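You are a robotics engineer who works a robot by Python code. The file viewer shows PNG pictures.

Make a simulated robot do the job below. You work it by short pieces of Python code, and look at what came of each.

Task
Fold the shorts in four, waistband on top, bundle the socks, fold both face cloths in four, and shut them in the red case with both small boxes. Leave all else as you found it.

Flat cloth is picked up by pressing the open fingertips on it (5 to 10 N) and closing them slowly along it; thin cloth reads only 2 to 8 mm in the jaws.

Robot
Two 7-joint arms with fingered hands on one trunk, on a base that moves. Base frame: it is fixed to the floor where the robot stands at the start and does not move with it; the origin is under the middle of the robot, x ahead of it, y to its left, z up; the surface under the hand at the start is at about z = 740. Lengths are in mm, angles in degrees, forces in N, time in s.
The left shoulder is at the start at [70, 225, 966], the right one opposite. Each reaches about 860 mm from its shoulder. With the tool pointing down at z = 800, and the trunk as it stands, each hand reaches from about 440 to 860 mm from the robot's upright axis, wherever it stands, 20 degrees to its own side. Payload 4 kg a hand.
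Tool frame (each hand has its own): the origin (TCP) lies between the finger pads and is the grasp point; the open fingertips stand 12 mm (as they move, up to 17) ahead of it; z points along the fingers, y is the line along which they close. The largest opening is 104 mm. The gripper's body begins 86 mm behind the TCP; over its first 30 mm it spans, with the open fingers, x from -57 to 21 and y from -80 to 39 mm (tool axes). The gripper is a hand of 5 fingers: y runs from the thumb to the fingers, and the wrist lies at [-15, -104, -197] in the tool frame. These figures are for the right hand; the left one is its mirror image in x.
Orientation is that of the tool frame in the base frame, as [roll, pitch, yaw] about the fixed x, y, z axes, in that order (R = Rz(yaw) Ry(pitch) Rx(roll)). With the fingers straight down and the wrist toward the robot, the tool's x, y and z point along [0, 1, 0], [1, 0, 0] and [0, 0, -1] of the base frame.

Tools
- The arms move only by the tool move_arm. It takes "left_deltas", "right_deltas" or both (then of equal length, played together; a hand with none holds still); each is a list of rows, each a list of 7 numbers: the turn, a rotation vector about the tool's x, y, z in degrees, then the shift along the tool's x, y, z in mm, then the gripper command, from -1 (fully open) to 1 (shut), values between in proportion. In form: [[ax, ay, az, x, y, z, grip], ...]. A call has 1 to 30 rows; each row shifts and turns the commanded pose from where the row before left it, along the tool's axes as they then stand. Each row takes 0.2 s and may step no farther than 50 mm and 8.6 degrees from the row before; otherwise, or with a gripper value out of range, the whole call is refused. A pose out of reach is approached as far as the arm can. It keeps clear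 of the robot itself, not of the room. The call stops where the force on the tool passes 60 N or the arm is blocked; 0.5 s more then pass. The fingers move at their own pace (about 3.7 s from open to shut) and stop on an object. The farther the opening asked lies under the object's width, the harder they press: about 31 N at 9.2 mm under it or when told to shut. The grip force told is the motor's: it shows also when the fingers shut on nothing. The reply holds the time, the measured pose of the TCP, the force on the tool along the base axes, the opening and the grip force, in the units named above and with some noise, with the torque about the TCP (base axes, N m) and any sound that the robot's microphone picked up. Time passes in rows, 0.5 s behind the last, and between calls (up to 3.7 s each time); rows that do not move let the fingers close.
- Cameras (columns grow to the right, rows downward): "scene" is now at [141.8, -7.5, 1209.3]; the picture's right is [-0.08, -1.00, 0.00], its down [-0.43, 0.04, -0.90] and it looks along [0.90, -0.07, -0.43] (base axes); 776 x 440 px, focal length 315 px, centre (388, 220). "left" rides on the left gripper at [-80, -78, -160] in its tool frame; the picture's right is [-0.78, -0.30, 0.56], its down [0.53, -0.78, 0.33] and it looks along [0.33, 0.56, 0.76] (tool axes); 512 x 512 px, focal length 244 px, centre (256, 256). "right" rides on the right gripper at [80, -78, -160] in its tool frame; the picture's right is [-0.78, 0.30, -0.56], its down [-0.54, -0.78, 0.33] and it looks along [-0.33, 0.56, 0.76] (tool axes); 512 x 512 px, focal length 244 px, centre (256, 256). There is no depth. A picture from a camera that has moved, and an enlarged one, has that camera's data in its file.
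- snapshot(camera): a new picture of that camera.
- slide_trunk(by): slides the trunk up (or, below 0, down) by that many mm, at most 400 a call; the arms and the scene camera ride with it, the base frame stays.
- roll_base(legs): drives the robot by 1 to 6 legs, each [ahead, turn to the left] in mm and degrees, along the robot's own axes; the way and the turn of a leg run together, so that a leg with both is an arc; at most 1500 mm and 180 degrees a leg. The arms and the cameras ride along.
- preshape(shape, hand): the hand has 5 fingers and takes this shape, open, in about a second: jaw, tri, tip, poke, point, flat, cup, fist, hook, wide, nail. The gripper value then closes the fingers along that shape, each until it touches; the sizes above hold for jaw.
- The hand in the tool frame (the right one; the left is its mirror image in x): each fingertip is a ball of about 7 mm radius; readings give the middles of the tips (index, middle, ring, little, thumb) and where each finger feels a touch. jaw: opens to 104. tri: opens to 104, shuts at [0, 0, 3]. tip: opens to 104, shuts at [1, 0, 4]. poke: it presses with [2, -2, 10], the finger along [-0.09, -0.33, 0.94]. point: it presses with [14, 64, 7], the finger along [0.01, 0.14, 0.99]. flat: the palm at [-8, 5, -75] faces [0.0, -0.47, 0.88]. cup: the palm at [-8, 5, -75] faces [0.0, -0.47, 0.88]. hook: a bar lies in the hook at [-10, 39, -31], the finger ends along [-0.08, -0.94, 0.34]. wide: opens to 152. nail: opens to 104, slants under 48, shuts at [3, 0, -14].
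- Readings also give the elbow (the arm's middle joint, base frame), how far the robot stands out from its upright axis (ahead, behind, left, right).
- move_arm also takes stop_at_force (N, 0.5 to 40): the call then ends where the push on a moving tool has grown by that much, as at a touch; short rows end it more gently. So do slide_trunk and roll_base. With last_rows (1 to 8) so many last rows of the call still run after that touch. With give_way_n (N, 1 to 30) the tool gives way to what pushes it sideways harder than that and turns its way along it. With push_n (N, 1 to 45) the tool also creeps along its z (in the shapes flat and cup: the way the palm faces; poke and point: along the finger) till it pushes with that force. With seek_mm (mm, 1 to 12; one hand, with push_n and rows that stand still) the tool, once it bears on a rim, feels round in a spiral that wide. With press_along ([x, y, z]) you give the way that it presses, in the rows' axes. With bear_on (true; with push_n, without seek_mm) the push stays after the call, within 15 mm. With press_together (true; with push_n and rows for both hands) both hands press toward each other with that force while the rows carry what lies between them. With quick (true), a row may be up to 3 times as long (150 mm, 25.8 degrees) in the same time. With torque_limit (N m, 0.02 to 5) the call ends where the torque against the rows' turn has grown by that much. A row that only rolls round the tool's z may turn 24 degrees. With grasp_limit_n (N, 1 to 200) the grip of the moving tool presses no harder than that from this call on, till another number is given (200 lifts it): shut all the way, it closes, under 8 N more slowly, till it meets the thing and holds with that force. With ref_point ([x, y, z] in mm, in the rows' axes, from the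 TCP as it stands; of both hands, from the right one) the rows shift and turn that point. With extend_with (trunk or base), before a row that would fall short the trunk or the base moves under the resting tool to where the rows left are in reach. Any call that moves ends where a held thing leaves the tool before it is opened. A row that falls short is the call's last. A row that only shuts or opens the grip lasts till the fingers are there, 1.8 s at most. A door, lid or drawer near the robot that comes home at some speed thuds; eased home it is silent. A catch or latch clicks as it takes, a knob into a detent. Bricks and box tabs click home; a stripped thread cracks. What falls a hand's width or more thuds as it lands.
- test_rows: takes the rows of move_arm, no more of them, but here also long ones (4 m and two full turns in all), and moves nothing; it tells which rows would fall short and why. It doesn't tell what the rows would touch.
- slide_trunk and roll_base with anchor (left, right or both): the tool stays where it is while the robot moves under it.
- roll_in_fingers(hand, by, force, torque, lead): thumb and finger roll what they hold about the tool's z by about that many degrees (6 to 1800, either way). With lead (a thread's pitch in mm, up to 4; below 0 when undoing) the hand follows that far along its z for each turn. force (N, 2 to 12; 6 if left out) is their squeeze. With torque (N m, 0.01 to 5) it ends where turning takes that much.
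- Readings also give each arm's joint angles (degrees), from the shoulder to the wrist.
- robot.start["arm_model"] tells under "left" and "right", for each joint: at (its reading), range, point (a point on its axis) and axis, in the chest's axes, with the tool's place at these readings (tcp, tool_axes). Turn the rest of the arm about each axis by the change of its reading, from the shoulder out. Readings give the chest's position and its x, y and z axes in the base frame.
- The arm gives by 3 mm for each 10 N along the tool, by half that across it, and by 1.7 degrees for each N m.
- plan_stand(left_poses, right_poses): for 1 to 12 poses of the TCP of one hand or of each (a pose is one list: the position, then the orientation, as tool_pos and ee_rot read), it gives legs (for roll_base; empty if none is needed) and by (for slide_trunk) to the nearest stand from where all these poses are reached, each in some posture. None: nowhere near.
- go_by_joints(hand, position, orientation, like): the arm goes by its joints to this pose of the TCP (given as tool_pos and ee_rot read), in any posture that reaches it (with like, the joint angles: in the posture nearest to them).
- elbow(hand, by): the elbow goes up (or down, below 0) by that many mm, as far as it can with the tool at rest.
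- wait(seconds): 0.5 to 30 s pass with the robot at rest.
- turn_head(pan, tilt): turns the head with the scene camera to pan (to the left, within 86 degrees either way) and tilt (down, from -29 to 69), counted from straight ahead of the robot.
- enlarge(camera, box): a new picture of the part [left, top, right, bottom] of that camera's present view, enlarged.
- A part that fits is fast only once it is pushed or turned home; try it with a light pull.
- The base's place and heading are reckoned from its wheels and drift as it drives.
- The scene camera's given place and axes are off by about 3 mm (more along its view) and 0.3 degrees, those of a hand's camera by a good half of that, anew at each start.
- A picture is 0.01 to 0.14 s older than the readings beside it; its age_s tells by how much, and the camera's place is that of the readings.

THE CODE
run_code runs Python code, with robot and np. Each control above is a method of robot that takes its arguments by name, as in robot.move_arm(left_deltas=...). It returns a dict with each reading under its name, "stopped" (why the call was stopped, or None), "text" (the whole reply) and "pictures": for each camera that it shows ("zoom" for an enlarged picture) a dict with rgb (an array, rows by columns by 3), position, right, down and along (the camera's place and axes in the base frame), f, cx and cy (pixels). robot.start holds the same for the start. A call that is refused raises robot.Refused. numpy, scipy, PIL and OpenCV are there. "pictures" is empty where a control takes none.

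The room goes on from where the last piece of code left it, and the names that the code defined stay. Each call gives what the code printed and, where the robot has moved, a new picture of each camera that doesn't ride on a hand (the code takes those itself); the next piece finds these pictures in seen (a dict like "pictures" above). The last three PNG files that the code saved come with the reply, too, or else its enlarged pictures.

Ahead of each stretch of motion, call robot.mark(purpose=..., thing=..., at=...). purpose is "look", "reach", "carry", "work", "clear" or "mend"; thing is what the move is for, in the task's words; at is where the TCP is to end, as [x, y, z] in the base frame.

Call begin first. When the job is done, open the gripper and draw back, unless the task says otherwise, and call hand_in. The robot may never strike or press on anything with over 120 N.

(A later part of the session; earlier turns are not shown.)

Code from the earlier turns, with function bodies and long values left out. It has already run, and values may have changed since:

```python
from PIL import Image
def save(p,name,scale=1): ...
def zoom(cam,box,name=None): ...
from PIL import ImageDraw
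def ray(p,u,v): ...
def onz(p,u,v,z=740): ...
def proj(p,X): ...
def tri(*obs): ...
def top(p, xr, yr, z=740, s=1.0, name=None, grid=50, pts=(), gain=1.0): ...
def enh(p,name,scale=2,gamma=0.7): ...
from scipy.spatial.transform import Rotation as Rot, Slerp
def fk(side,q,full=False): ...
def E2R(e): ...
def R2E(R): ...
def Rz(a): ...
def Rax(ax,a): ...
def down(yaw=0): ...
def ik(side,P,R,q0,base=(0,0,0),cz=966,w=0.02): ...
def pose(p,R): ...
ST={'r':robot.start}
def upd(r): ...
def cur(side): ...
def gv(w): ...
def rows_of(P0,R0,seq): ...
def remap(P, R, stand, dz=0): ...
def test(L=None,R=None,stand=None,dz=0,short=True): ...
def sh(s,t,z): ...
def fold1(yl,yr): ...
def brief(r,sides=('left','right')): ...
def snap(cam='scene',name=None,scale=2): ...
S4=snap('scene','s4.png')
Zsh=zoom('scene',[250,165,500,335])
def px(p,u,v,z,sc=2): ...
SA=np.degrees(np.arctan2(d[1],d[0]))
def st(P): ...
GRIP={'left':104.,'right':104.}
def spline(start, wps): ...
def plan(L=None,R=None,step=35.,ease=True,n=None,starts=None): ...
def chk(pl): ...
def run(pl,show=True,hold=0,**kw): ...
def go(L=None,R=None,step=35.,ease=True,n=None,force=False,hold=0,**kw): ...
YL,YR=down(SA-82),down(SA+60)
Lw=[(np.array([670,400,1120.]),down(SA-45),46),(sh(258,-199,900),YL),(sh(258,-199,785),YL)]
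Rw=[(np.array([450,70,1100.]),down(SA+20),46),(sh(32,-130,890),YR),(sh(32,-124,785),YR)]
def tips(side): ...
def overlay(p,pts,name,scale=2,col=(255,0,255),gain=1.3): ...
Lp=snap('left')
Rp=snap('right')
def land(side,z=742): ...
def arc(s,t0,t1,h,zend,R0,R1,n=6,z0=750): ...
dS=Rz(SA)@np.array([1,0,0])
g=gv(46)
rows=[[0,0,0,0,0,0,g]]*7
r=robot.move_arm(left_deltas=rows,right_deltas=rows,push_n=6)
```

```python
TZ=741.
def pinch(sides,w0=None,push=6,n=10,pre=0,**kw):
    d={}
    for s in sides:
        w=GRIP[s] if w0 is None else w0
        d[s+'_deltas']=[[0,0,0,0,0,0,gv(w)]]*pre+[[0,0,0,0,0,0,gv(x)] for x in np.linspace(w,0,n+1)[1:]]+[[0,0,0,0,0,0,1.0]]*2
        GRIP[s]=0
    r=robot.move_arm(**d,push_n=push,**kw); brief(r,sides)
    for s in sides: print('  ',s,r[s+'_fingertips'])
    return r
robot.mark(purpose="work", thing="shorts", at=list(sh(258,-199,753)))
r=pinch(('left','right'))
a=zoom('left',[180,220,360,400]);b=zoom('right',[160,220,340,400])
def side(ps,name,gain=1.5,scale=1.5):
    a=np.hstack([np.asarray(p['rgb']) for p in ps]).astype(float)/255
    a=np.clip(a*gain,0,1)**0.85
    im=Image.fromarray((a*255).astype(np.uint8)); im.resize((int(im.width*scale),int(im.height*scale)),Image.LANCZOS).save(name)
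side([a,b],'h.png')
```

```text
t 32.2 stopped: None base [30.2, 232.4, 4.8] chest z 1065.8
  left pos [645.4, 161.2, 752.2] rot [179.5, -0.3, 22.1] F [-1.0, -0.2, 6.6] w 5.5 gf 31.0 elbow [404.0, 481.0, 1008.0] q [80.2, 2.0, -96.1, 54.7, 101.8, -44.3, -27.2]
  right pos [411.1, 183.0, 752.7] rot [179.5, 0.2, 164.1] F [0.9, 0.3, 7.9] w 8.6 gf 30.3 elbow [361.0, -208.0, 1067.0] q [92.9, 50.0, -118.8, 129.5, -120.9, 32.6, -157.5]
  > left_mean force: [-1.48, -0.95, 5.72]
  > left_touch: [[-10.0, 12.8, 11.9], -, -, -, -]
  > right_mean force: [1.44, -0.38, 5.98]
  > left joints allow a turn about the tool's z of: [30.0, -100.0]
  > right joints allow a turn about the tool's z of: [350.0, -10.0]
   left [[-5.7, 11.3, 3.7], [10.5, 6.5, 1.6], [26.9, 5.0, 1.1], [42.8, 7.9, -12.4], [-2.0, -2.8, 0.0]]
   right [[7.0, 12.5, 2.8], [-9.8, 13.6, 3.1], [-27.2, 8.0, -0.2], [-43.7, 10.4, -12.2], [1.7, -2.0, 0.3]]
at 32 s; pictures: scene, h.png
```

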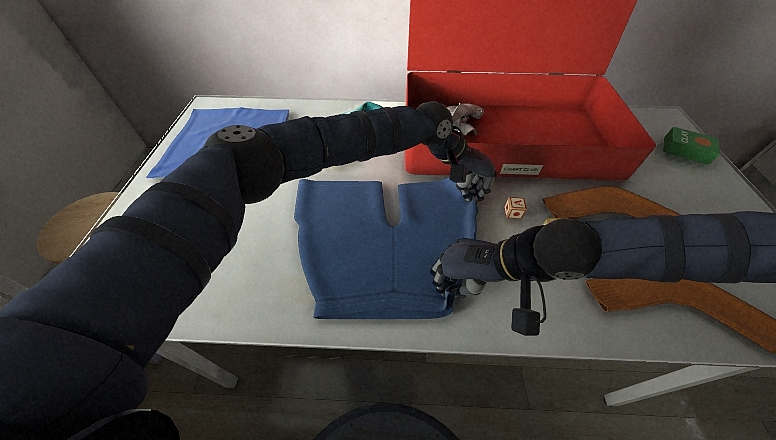

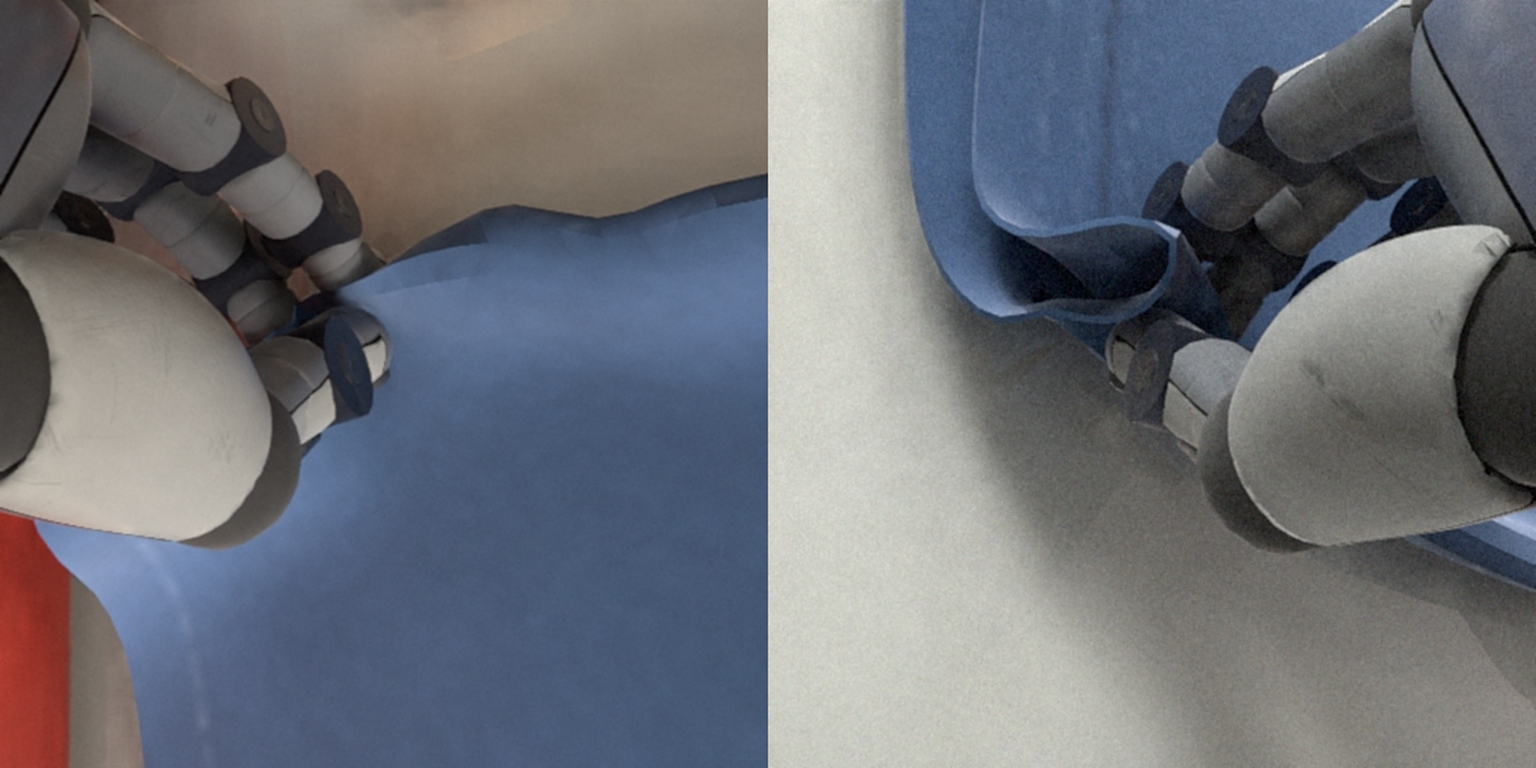

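```python
Zsh=zoom('scene',[250,165,500,335]); enh(Zsh,'z1.png',2,0.7)
top(Zsh,(280,760),(100,640),z=747,s=2,name='t1.png',gain=1.5,pts=[cur('left')[0],cur('right')[0]])
```

```text
at 33 s; pictures: z1.png, t1.png
```

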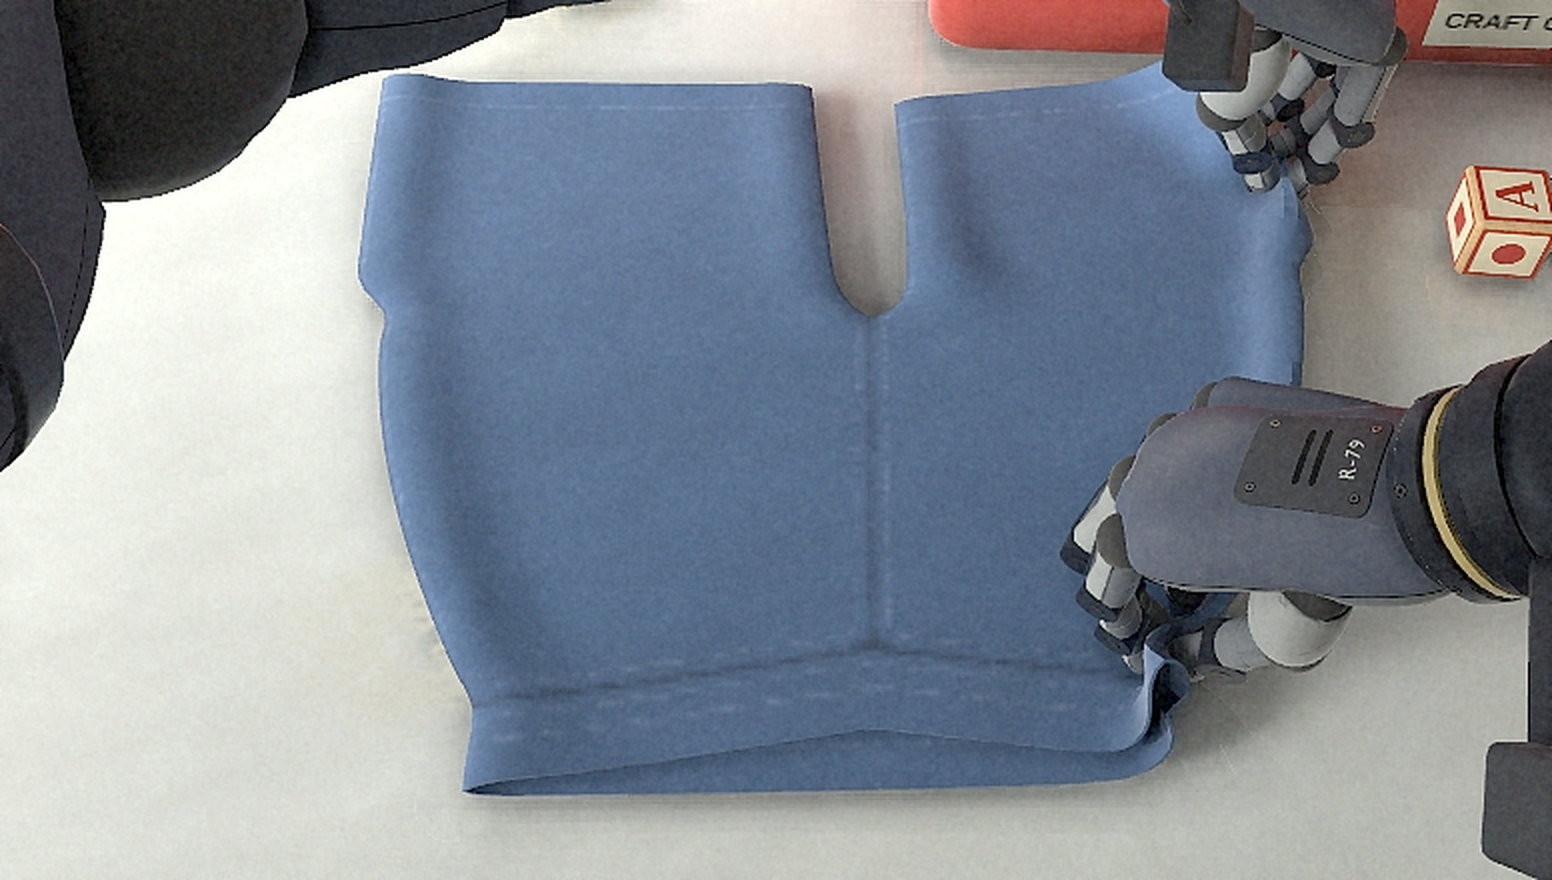

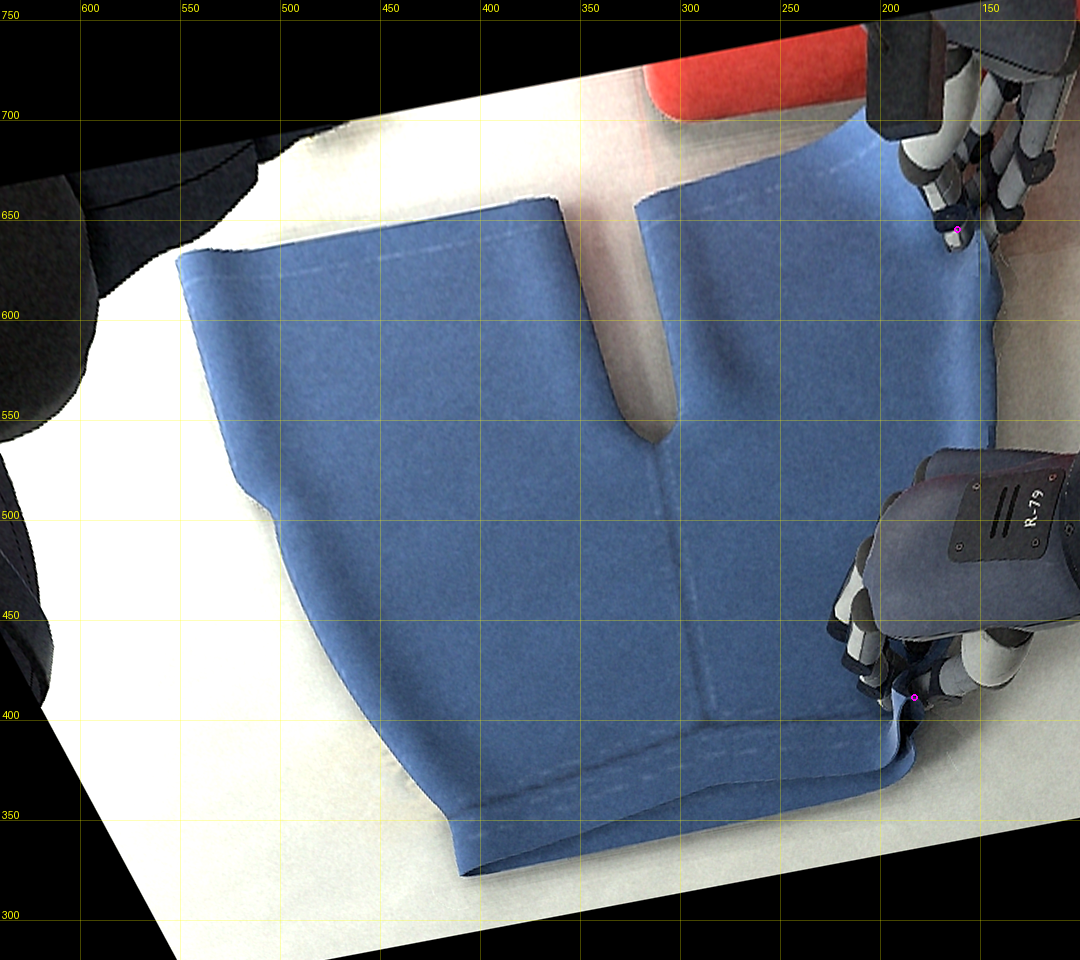

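```python
SO=np.array([349,278,0.]);SA=10.1
dS=Rz(SA)@np.array([1,0,0])
sl,tl,_=st(cur('left')[0]); sr,tr,_=st(cur('right')[0]); print(sl,tl,sr,tr)
YL=cur('left')[1];YR=cur('right')[1]
YL1=Rax(dS,-30)@down(SA-90); YR1=Rax(dS,-12)@down(SA+55)
La=arc(sl,tl,-tl,132,770,YL,YL1,n=8,z0=753); Ra=arc(sr,tr,-tr,82,770,YR,YR1,n=8,z0=753)
print(chk(plan(La,Ra,step=22)))
robot.mark(purpose="work", thing="shorts", at=list(La[-1][0]))
r=go(La[:6],Ra[:6],step=20)
Z=zoom('scene',[220,130,520,340]); enh(Z,'z1.png',2,0.7)
side([snap('left'),snap('right')],'h.png')
```

```text
271.0 -167.0 44.0 -104.0
(24, 'every row is in reach')
t 37.6 stopped: None base [30.2, 232.4, 4.9] chest z 1065.7
  left pos [595.9, 441.8, 861.2] rot [154.5, 0.4, 12.0] F [-1.9, -1.0, -2.0] w 1.0 gf 30.7 elbow [278.0, 715.0, 988.0] q [68.6, 48.5, -68.2, 77.6, 132.3, -62.1, -70.7]
  right pos [379.9, 358.2, 822.9] rot [-171.2, 5.8, 157.1] F [2.4, -0.3, -1.2] w 7.5 gf 31.2 elbow [442.0, 12.0, 1125.0] q [101.2, 8.4, -105.2, 118.4, -114.2, 59.2, -124.3]
  > left joints allow a turn about the tool's z of: [110.0, -40.0]
  > right joints allow a turn about the tool's z of: [100.0, -30.0]
at 38 s; pictures: scene, z1.png, h.png
```

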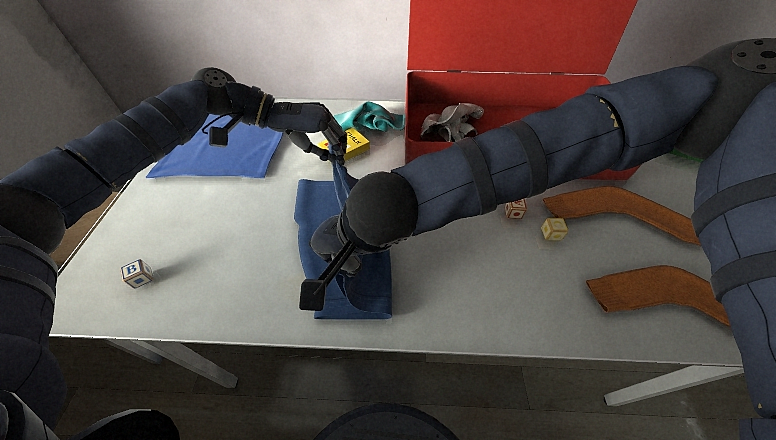

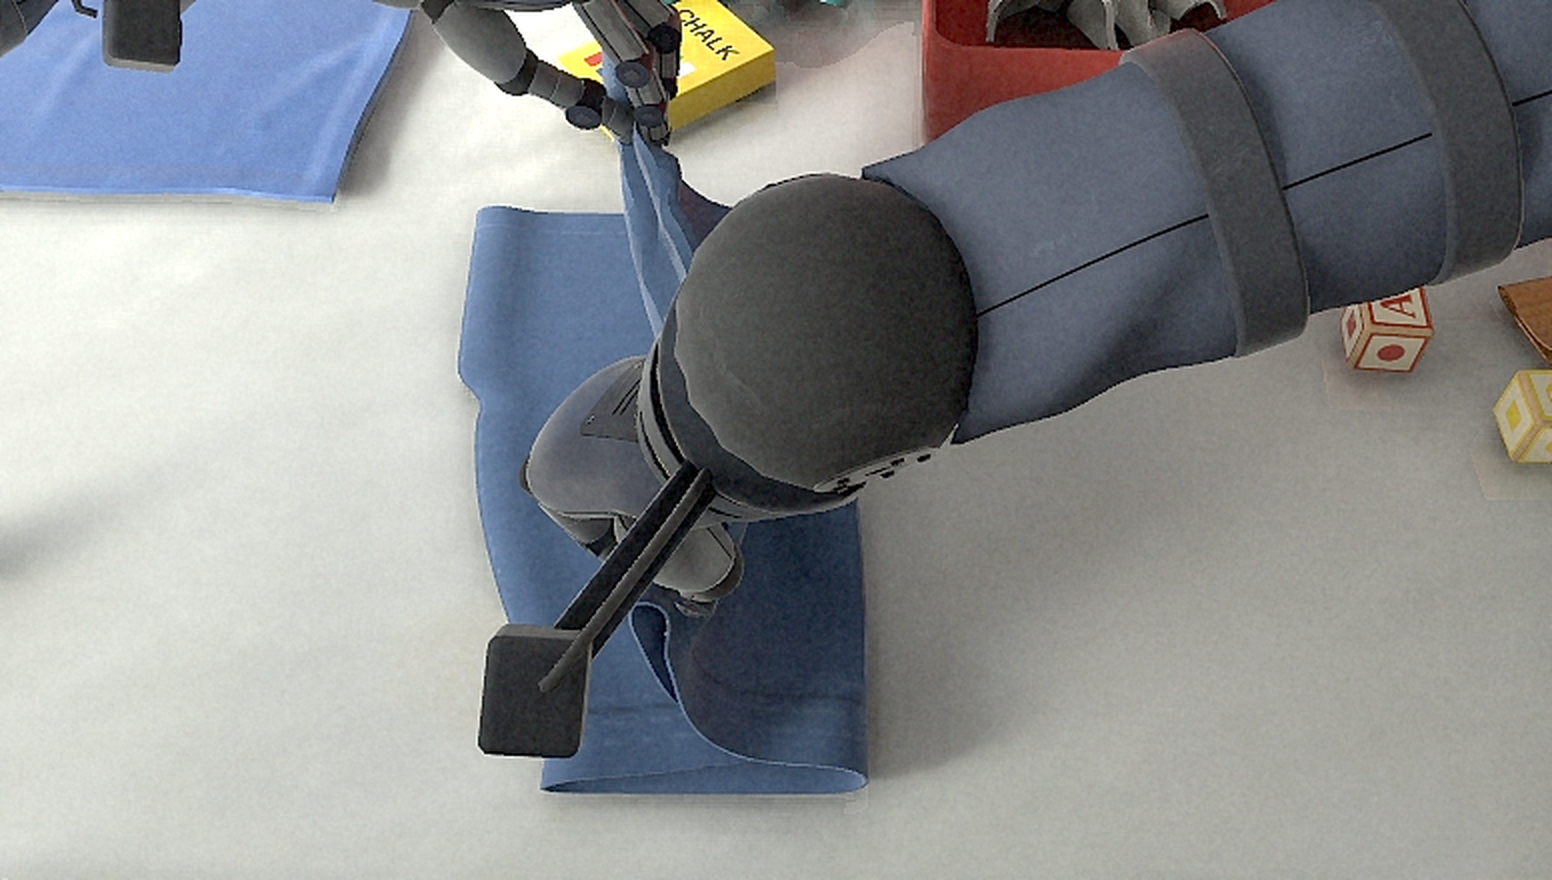

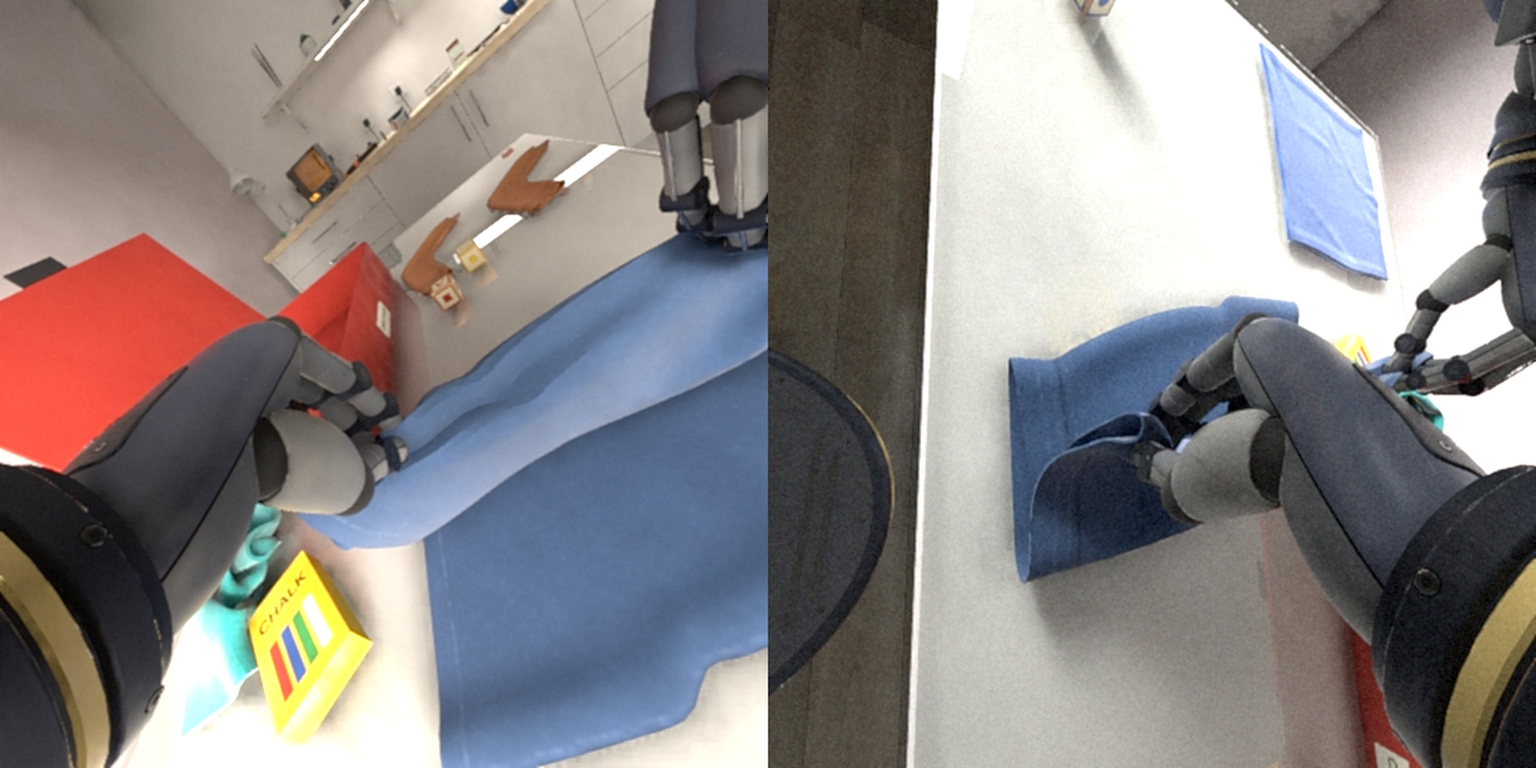

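```python
La2=[(sh(270,166,812),La[6][1],0),(sh(269,184,772),YL1,0)]
Ra2=[(sh(44,102,795),Ra[6][1],0),(sh(43,113,768),YR1,0)]
robot.mark(purpose="work", thing="shorts", at=list(La2[-1][0]))
r=go(La2,Ra2,step=16)
Z=zoom('scene',[220,130,520,340]); enh(Z,'z1.png',2,0.7)
side([snap('left'),snap('right')],'h.png',gain=1.1)
```

```text
t 40.4 stopped: None base [30.2, 232.4, 4.9] chest z 1066.2
  left pos [579.9, 507.5, 771.7] rot [150.2, 0.4, 9.8] F [-1.1, -1.8, -0.8] w 1.0 gf 31.0 elbow [259.0, 715.0, 951.0] q [58.0, 48.9, -66.1, 63.7, 140.9, -70.6, -92.5]
  right pos [372.3, 397.1, 767.7] rot [-170.1, 6.5, 155.5] F [3.7, 0.9, -0.4] w 7.5 gf 31.2 elbow [442.0, 66.0, 1087.0] q [94.8, -1.1, -109.5, 110.1, -120.9, 59.6, -119.2]
  > left joints allow a turn about the tool's z of: [90.0, -60.0]
  > right joints allow a turn about the tool's z of: [70.0, -30.0]
at 40 s; pictures: scene, z1.png, h.png
```

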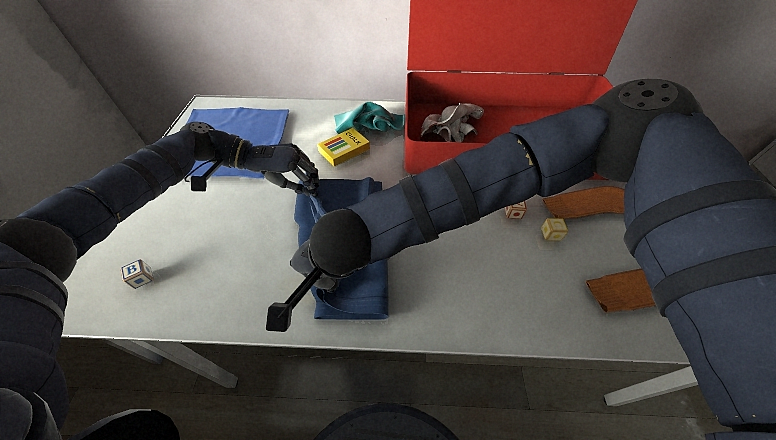

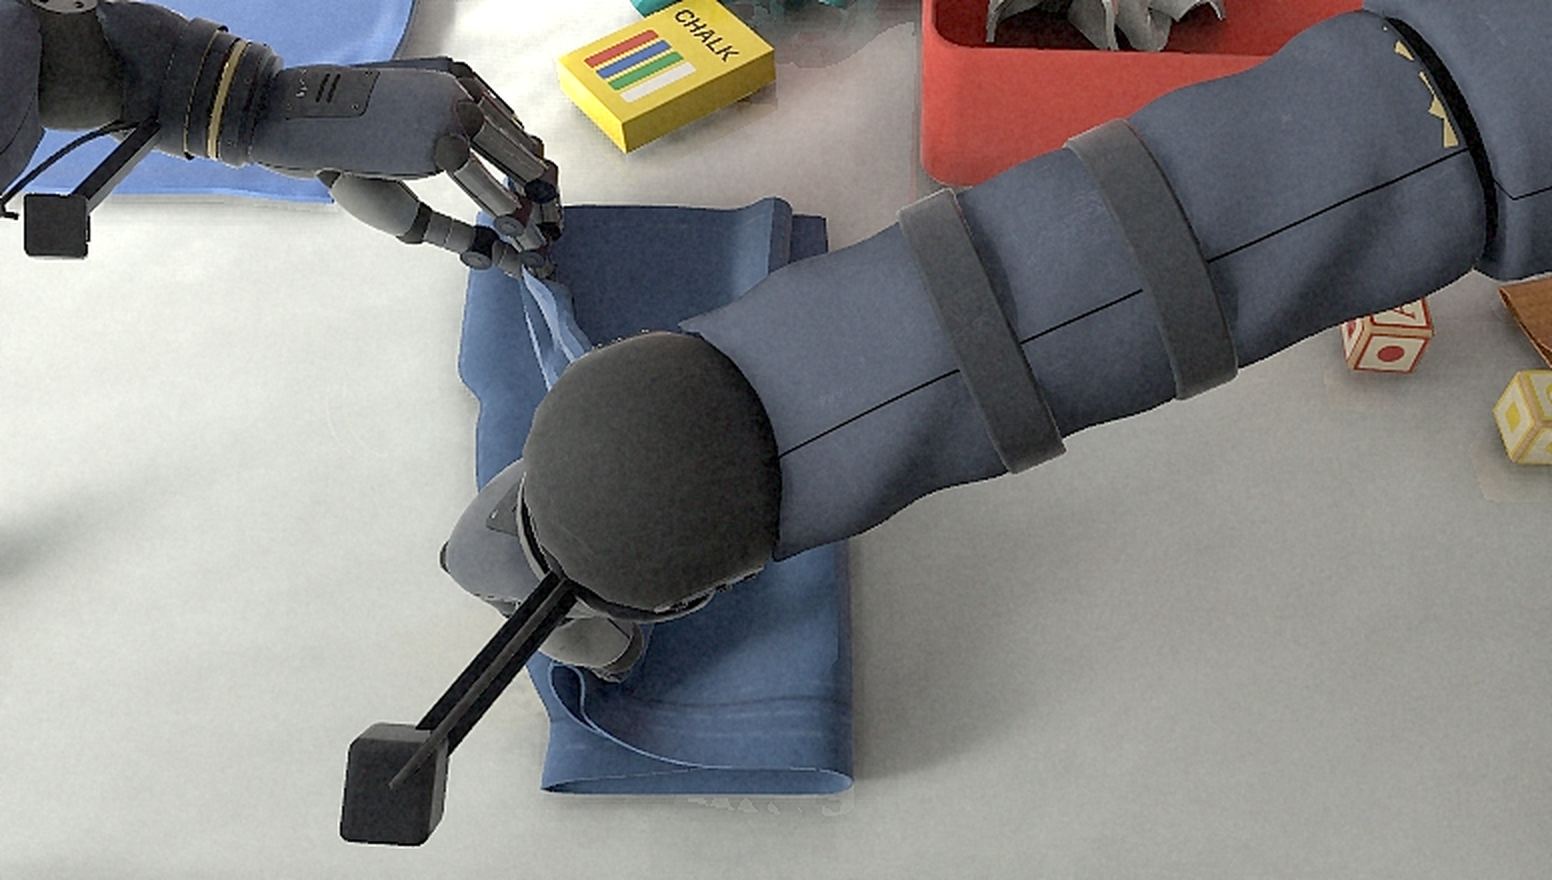

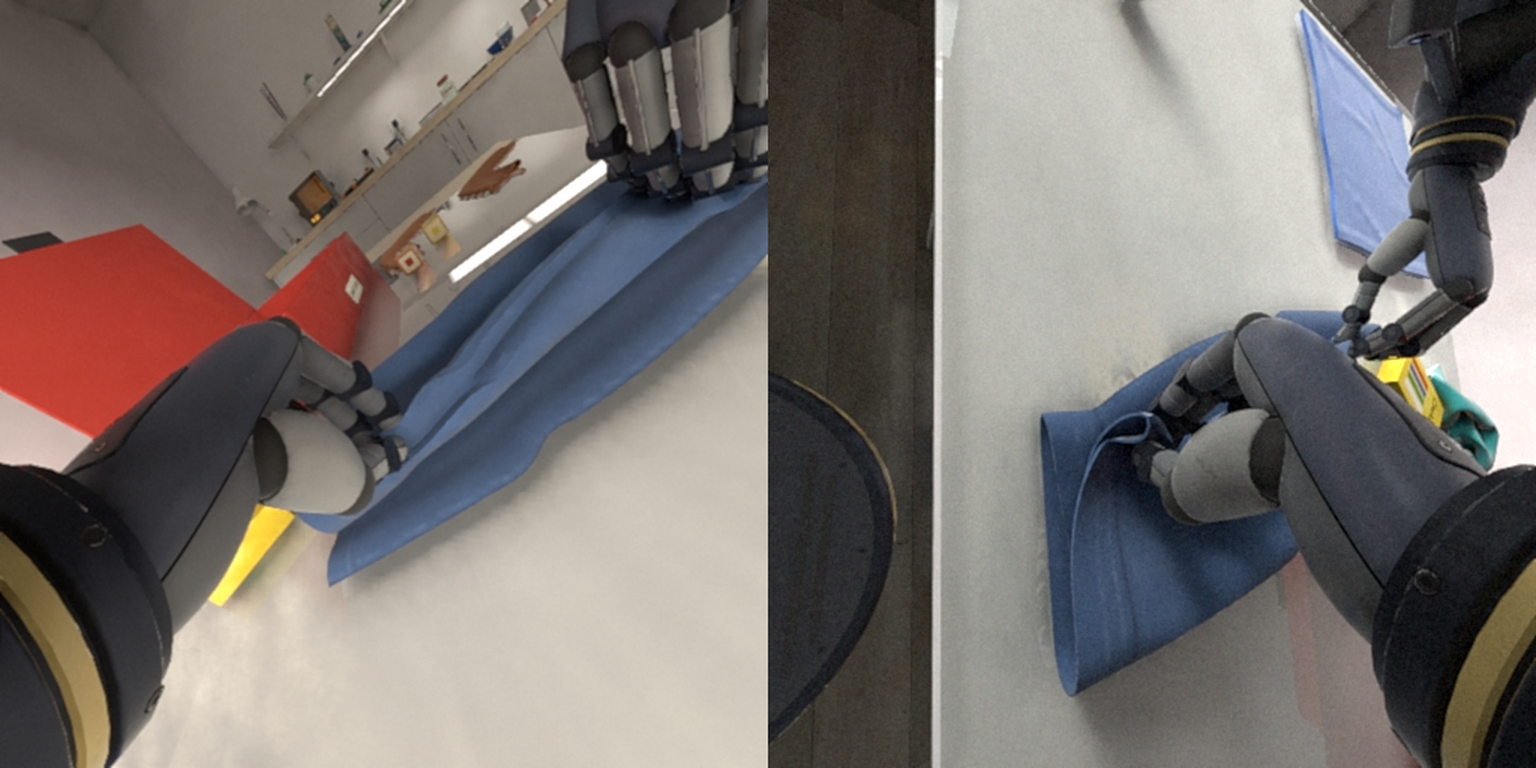

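```python
def opn(sides,w,n=None,shift=None):
    d={}
    for s in sides:
        d[s+'_deltas']=[[0,0,0,0,0,0,gv(w)]]*(n or 1); GRIP[s]=w
    r=upd(robot.move_arm(**d)); return r
robot.mark(purpose="work", thing="shorts", at=list(sh(269,174,770)))
r=go([(sh(269,174,770),YL1,0)],[(sh(42,109,767),YR1,0)],n=3)
robot.mark(purpose="clear", thing="shorts", at=list(sh(250,330,930)))
r=opn(('left','right'),36)
r=go([(sh(269,215,800),YL1,40),(sh(250,330,930),down(SA-50),50)],[(sh(40,114,815),YR1,40),(sh(20,0,900),down(SA+35),50)],step=28)
Z=zoom('scene',[220,150,520,340]); enh(Z,'z1.png',2,0.7)
side([snap('left'),snap('right')],'h.png',gain=1.1)
```

```text
t 41.4 stopped: None base [30.2, 232.4, 4.9] chest z 1066.2
  left pos [583.5, 495.6, 769.9] rot [149.7, -0.1, 10.2] F [-2.3, -2.5, -0.9] w 1.0 gf 30.8 elbow [261.0, 712.0, 947.0] q [57.4, 48.1, -65.7, 64.5, 140.6, -68.9, -92.3]
  right pos [371.3, 392.8, 766.6] rot [-169.8, 6.9, 155.8] F [4.2, 1.5, -0.6] w 7.5 gf 30.9 elbow [443.0, 65.0, 1088.0] q [94.9, -0.8, -109.8, 110.8, -121.1, 59.9, -119.1]
  > left joints allow a turn about the tool's z of: [90.0, -50.0]
  > right joints allow a turn about the tool's z of: [70.0, -30.0]
t 46.4 stopped: None base [30.2, 232.4, 4.9] chest z 1065.6
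  left pos [537.2, 645.9, 929.9] rot [179.9, 0.1, 50.0] F [1.2, -1.4, -0.1] w 49.4 gf 0.0 elbow [169.0, 781.0, 1059.0] q [83.2, 72.8, -70.7, 92.5, 104.7, -69.3, -26.7]
  right pos [368.0, 280.7, 900.0] rot [179.7, 0.2, 135.1] F [0.3, 1.1, -0.9] w 49.1 gf 0.1 elbow [419.0, -87.0, 1154.0] q [107.3, 25.9, -97.3, 139.0, -117.0, 69.4, -98.7]
  > left joints allow a turn about the tool's z of: [130.0, -200.0]
  > right joints allow a turn about the tool's z of: [360.0, -40.0]
at 46 s; pictures: scene, z1.png, h.png
```

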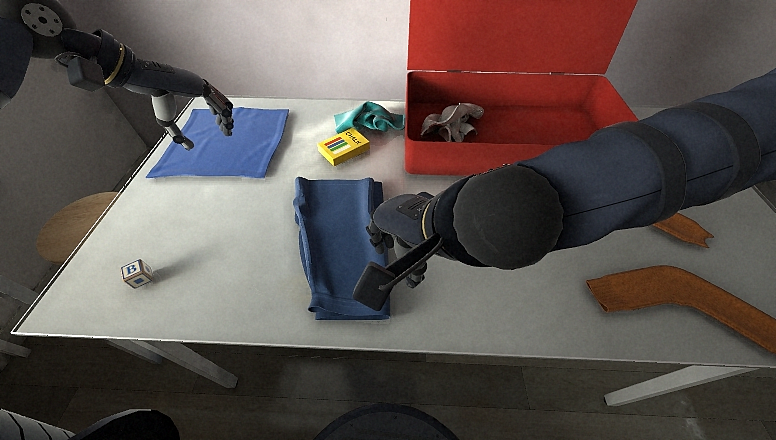

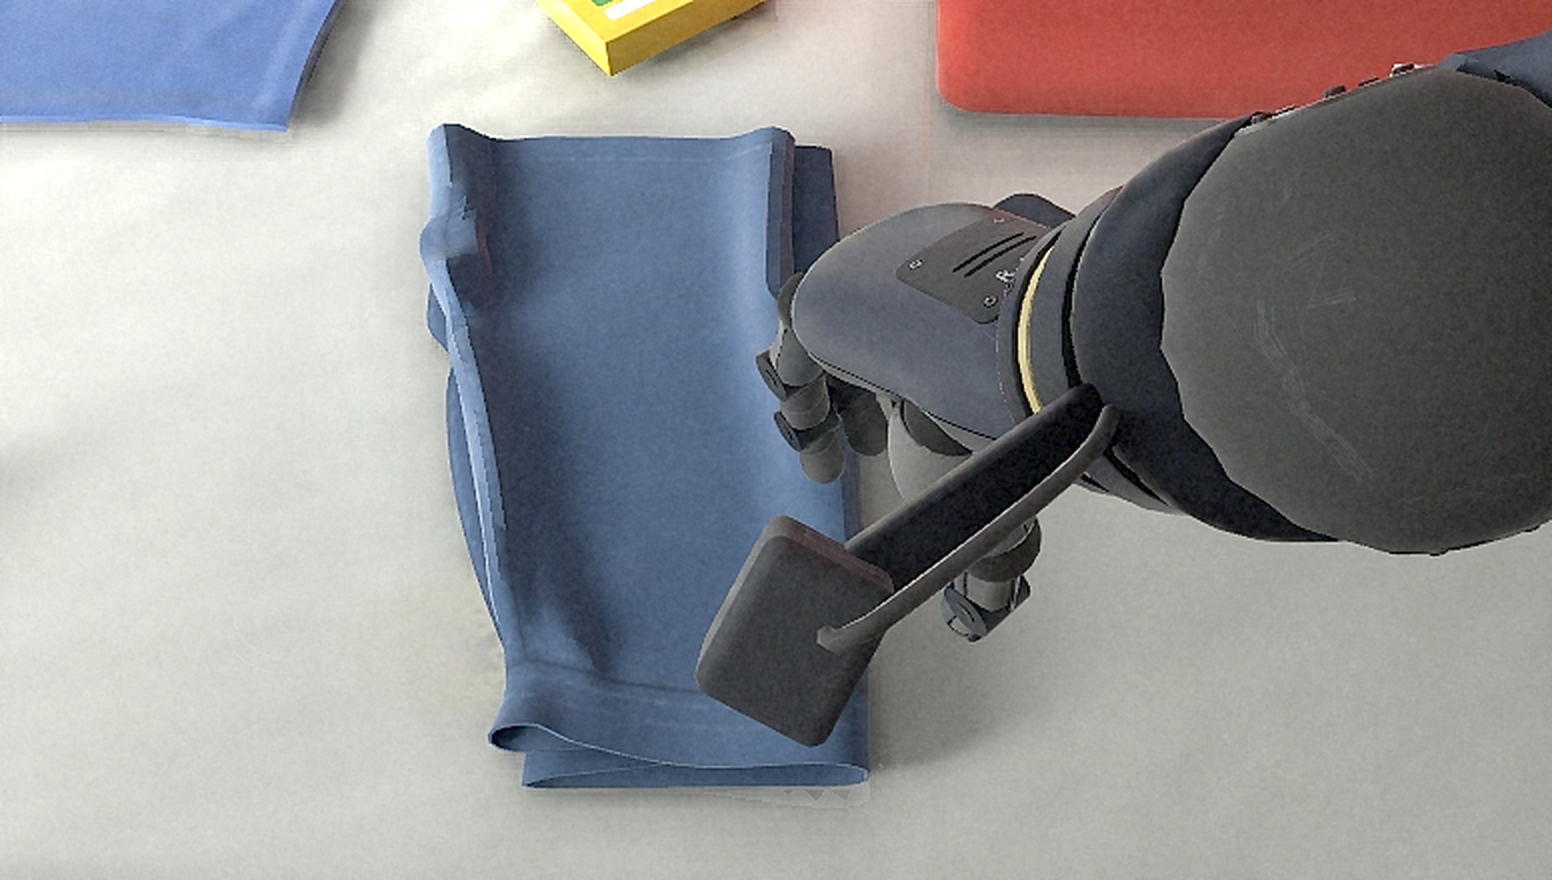

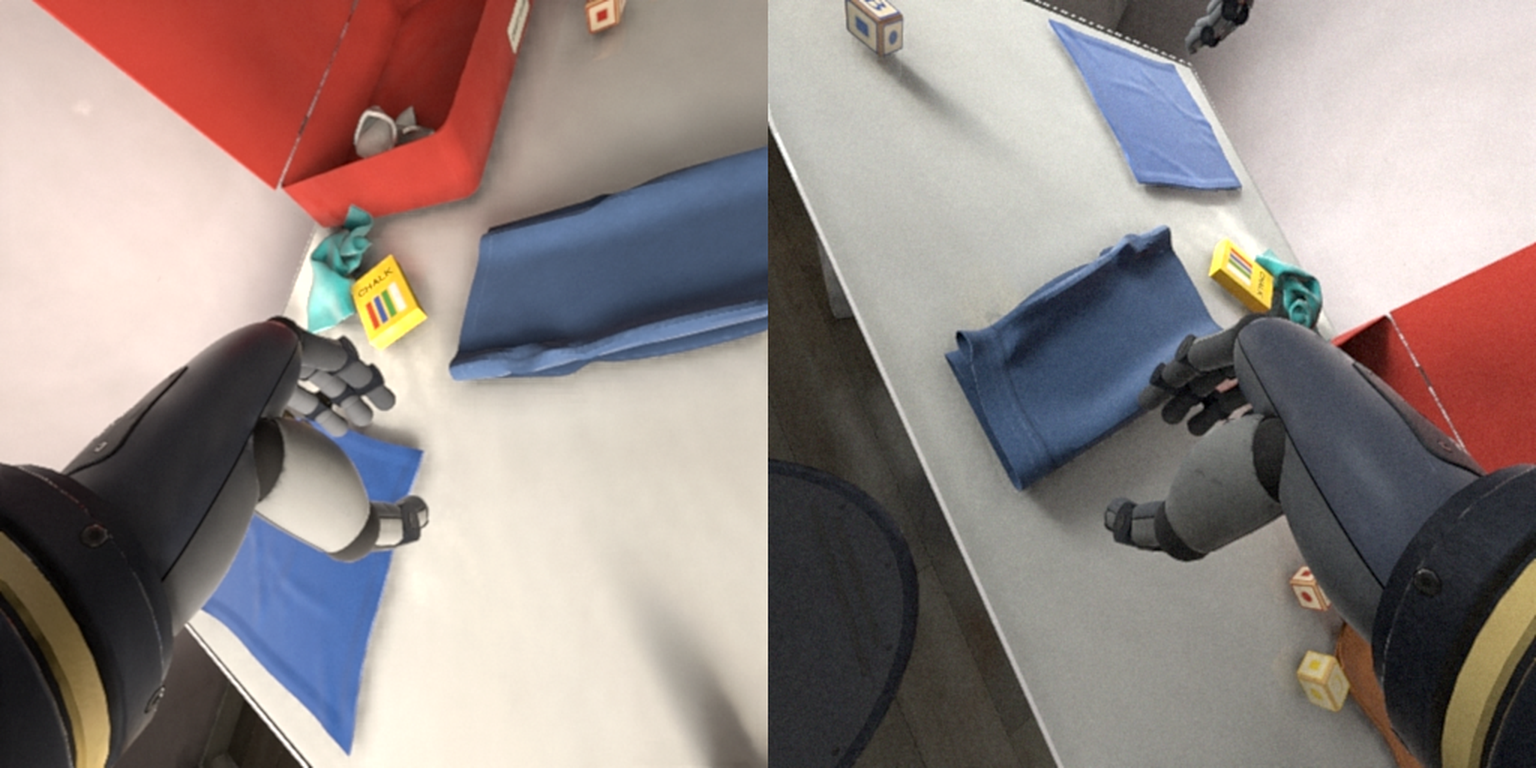

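```python
a=zoom('left',[150,380,280,510]); b=zoom('left',[190,135,280,225]); c=zoom('left',[215,55,300,140])
side([a,b,c],'h.png',gain=1.0,scale=1.3)
top(Z,(280,760),(150,640),z=752,s=2,name='t1.png',gain=1.4)
```

```text
at 46 s; pictures: h.png, t1.png
```

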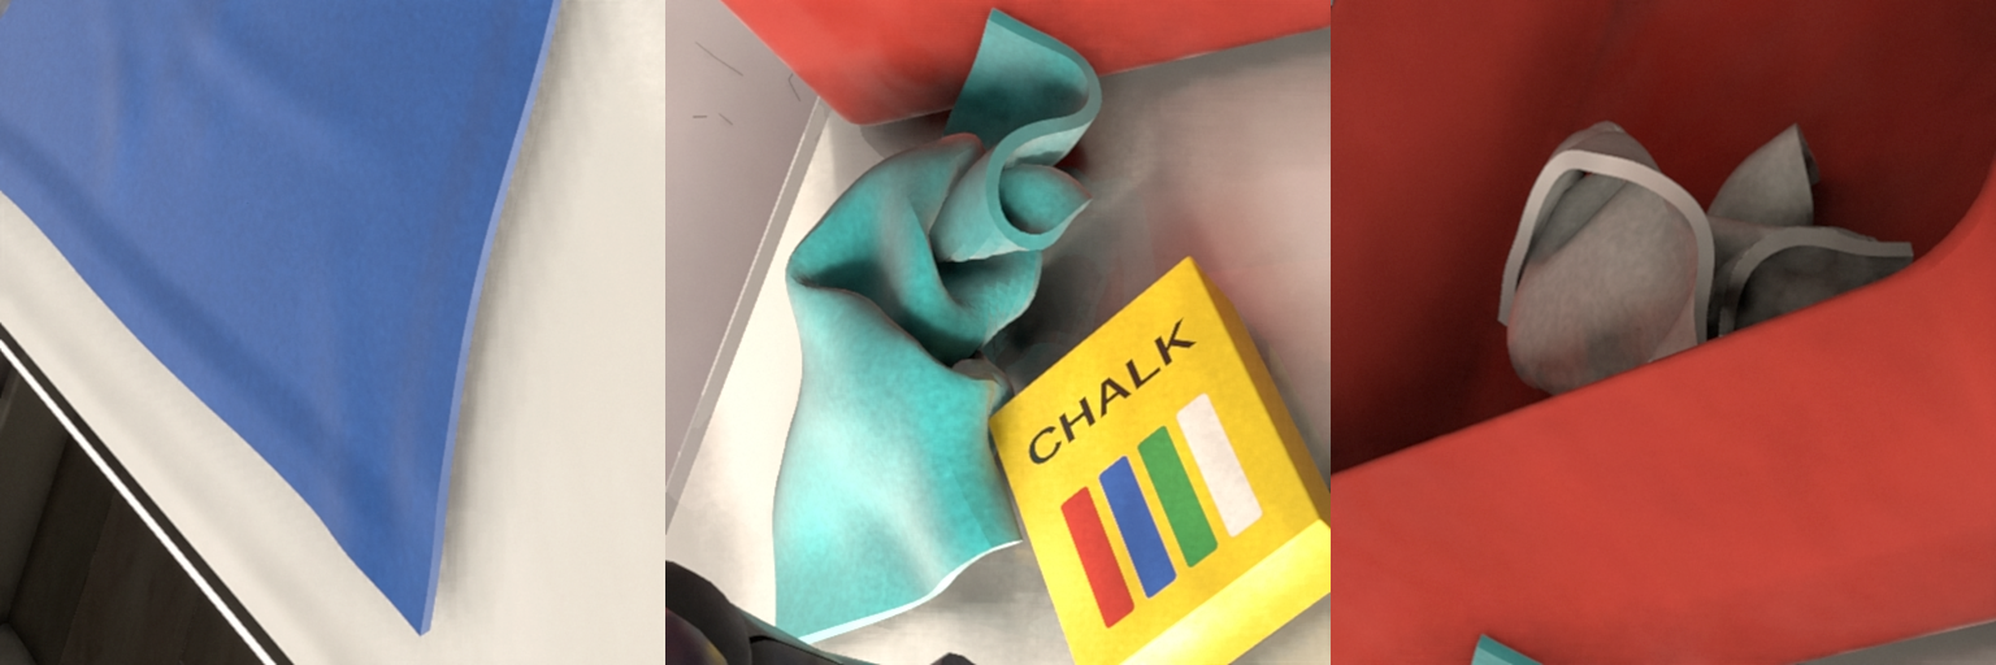

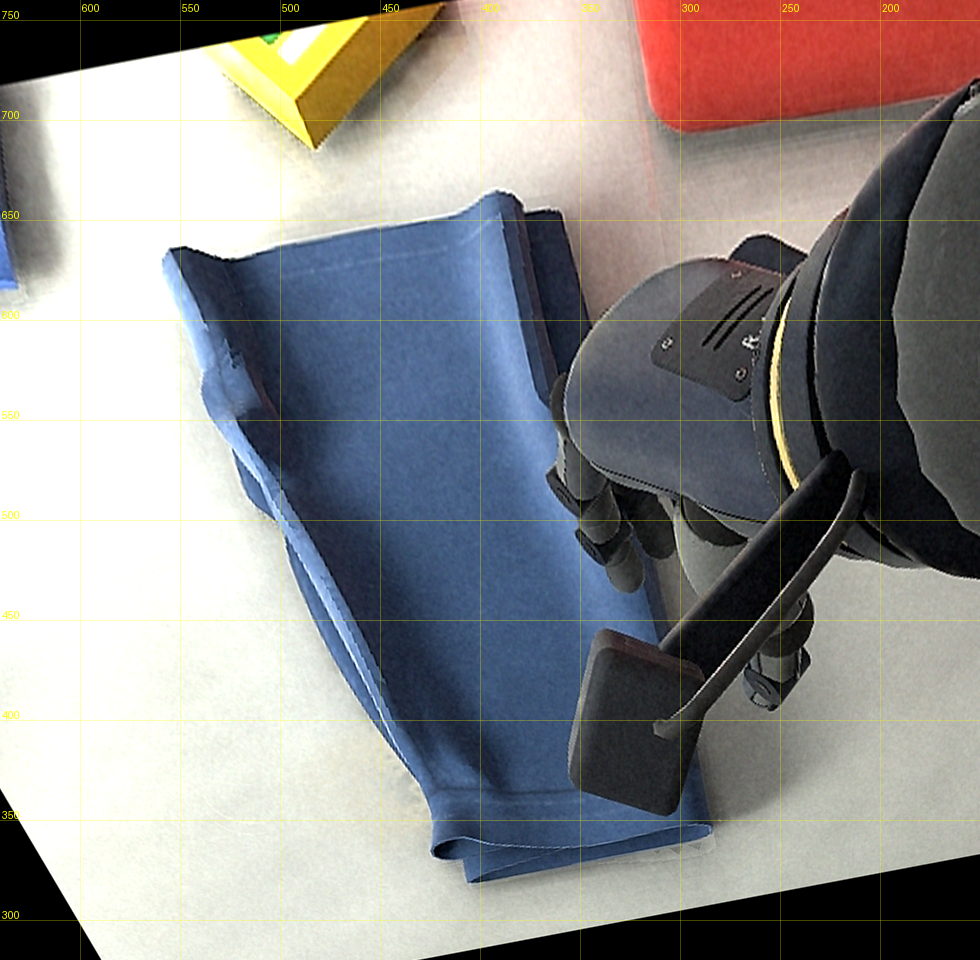

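```python
Y2=down(SA+8)
P0=sh(17,76,764)
pl=plan(None,[(sh(12,72,830),Y2,52),(P0,Y2,52)],step=25); print(chk(pl))
def test_seq(L=None,R=None): return test(L,R)
print(test(None,[(P0,Y2),(sh(17,76,753),Y2),(sh(60,79,850),Y2),(sh(155,85,885),Y2),(sh(250,92,850),Rax(Rz(SA)@[0,1,0],10)@Y2),(sh(292,95,780),Rax(Rz(SA)@[0,1,0],15)@down(SA+15))]))
print(test(None,[(P0,Y2),(sh(17,76,753),Y2),(sh(60,79,850),Y2),(sh(155,85,885),Y2),(sh(250,92,850),Y2),(sh(292,95,780),down(SA+15))]))
```

```text
(11, 'every row is in reach')
every row is in reach
every row is in reach
at 46 s; pictures: scene
```

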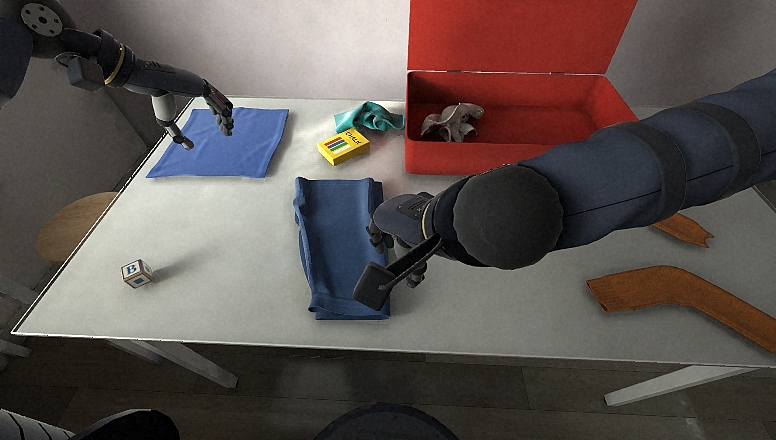

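```python
robot.mark(purpose="reach", thing="shorts' waistband", at=list(sh(17,76,755)))
r=run(pl)
r=pinch(('right',),pre=6,push=7)
Z=zoom('scene',[220,150,520,340]); enh(Z,'z1.png',2,0.7)
side([snap('right'),zoom('right',[160,220,340,400])],'h.png',gain=1.3)
```

```text
t 49.0 stopped: None base [30.2, 232.4, 4.9] chest z 1066.4
  right pos [352.1, 356.5, 764.0] rot [-179.9, 0.1, 108.3] F [-0.3, 0.5, -0.1] w 50.7 gf 0.2 elbow [441.0, 69.0, 1033.0] q [85.3, -1.6, -108.2, 122.4, -137.6, 93.1, -64.5]
  > right joints allow a turn about the tool's z of: [270.0, -80.0]
t 54.7 stopped: None base [30.2, 232.4, 4.9] chest z 1066.5
  right pos [352.6, 356.1, 755.5] rot [179.7, 0.1, 108.3] F [0.4, -1.8, 9.1] w 7.3 gf 30.5 elbow [440.0, 70.0, 1029.0] q [84.6, -1.8, -109.6, 121.8, -139.1, 92.5, -63.9]
  > left_mean force: [0.1, -2.17, -0.61]
  > right_mean force: [0.42, -0.38, 6.11]
  > right joints allow a turn about the tool's z of: [270.0, -130.0]
   right [[7.8, 12.2, 4.6], [-10.0, 9.4, 3.2], [-27.0, 6.5, -0.1], [-41.6, 8.0, -12.3], [2.9, -1.0, -1.2]]
at 55 s; pictures: scene, z1.png, h.png
```

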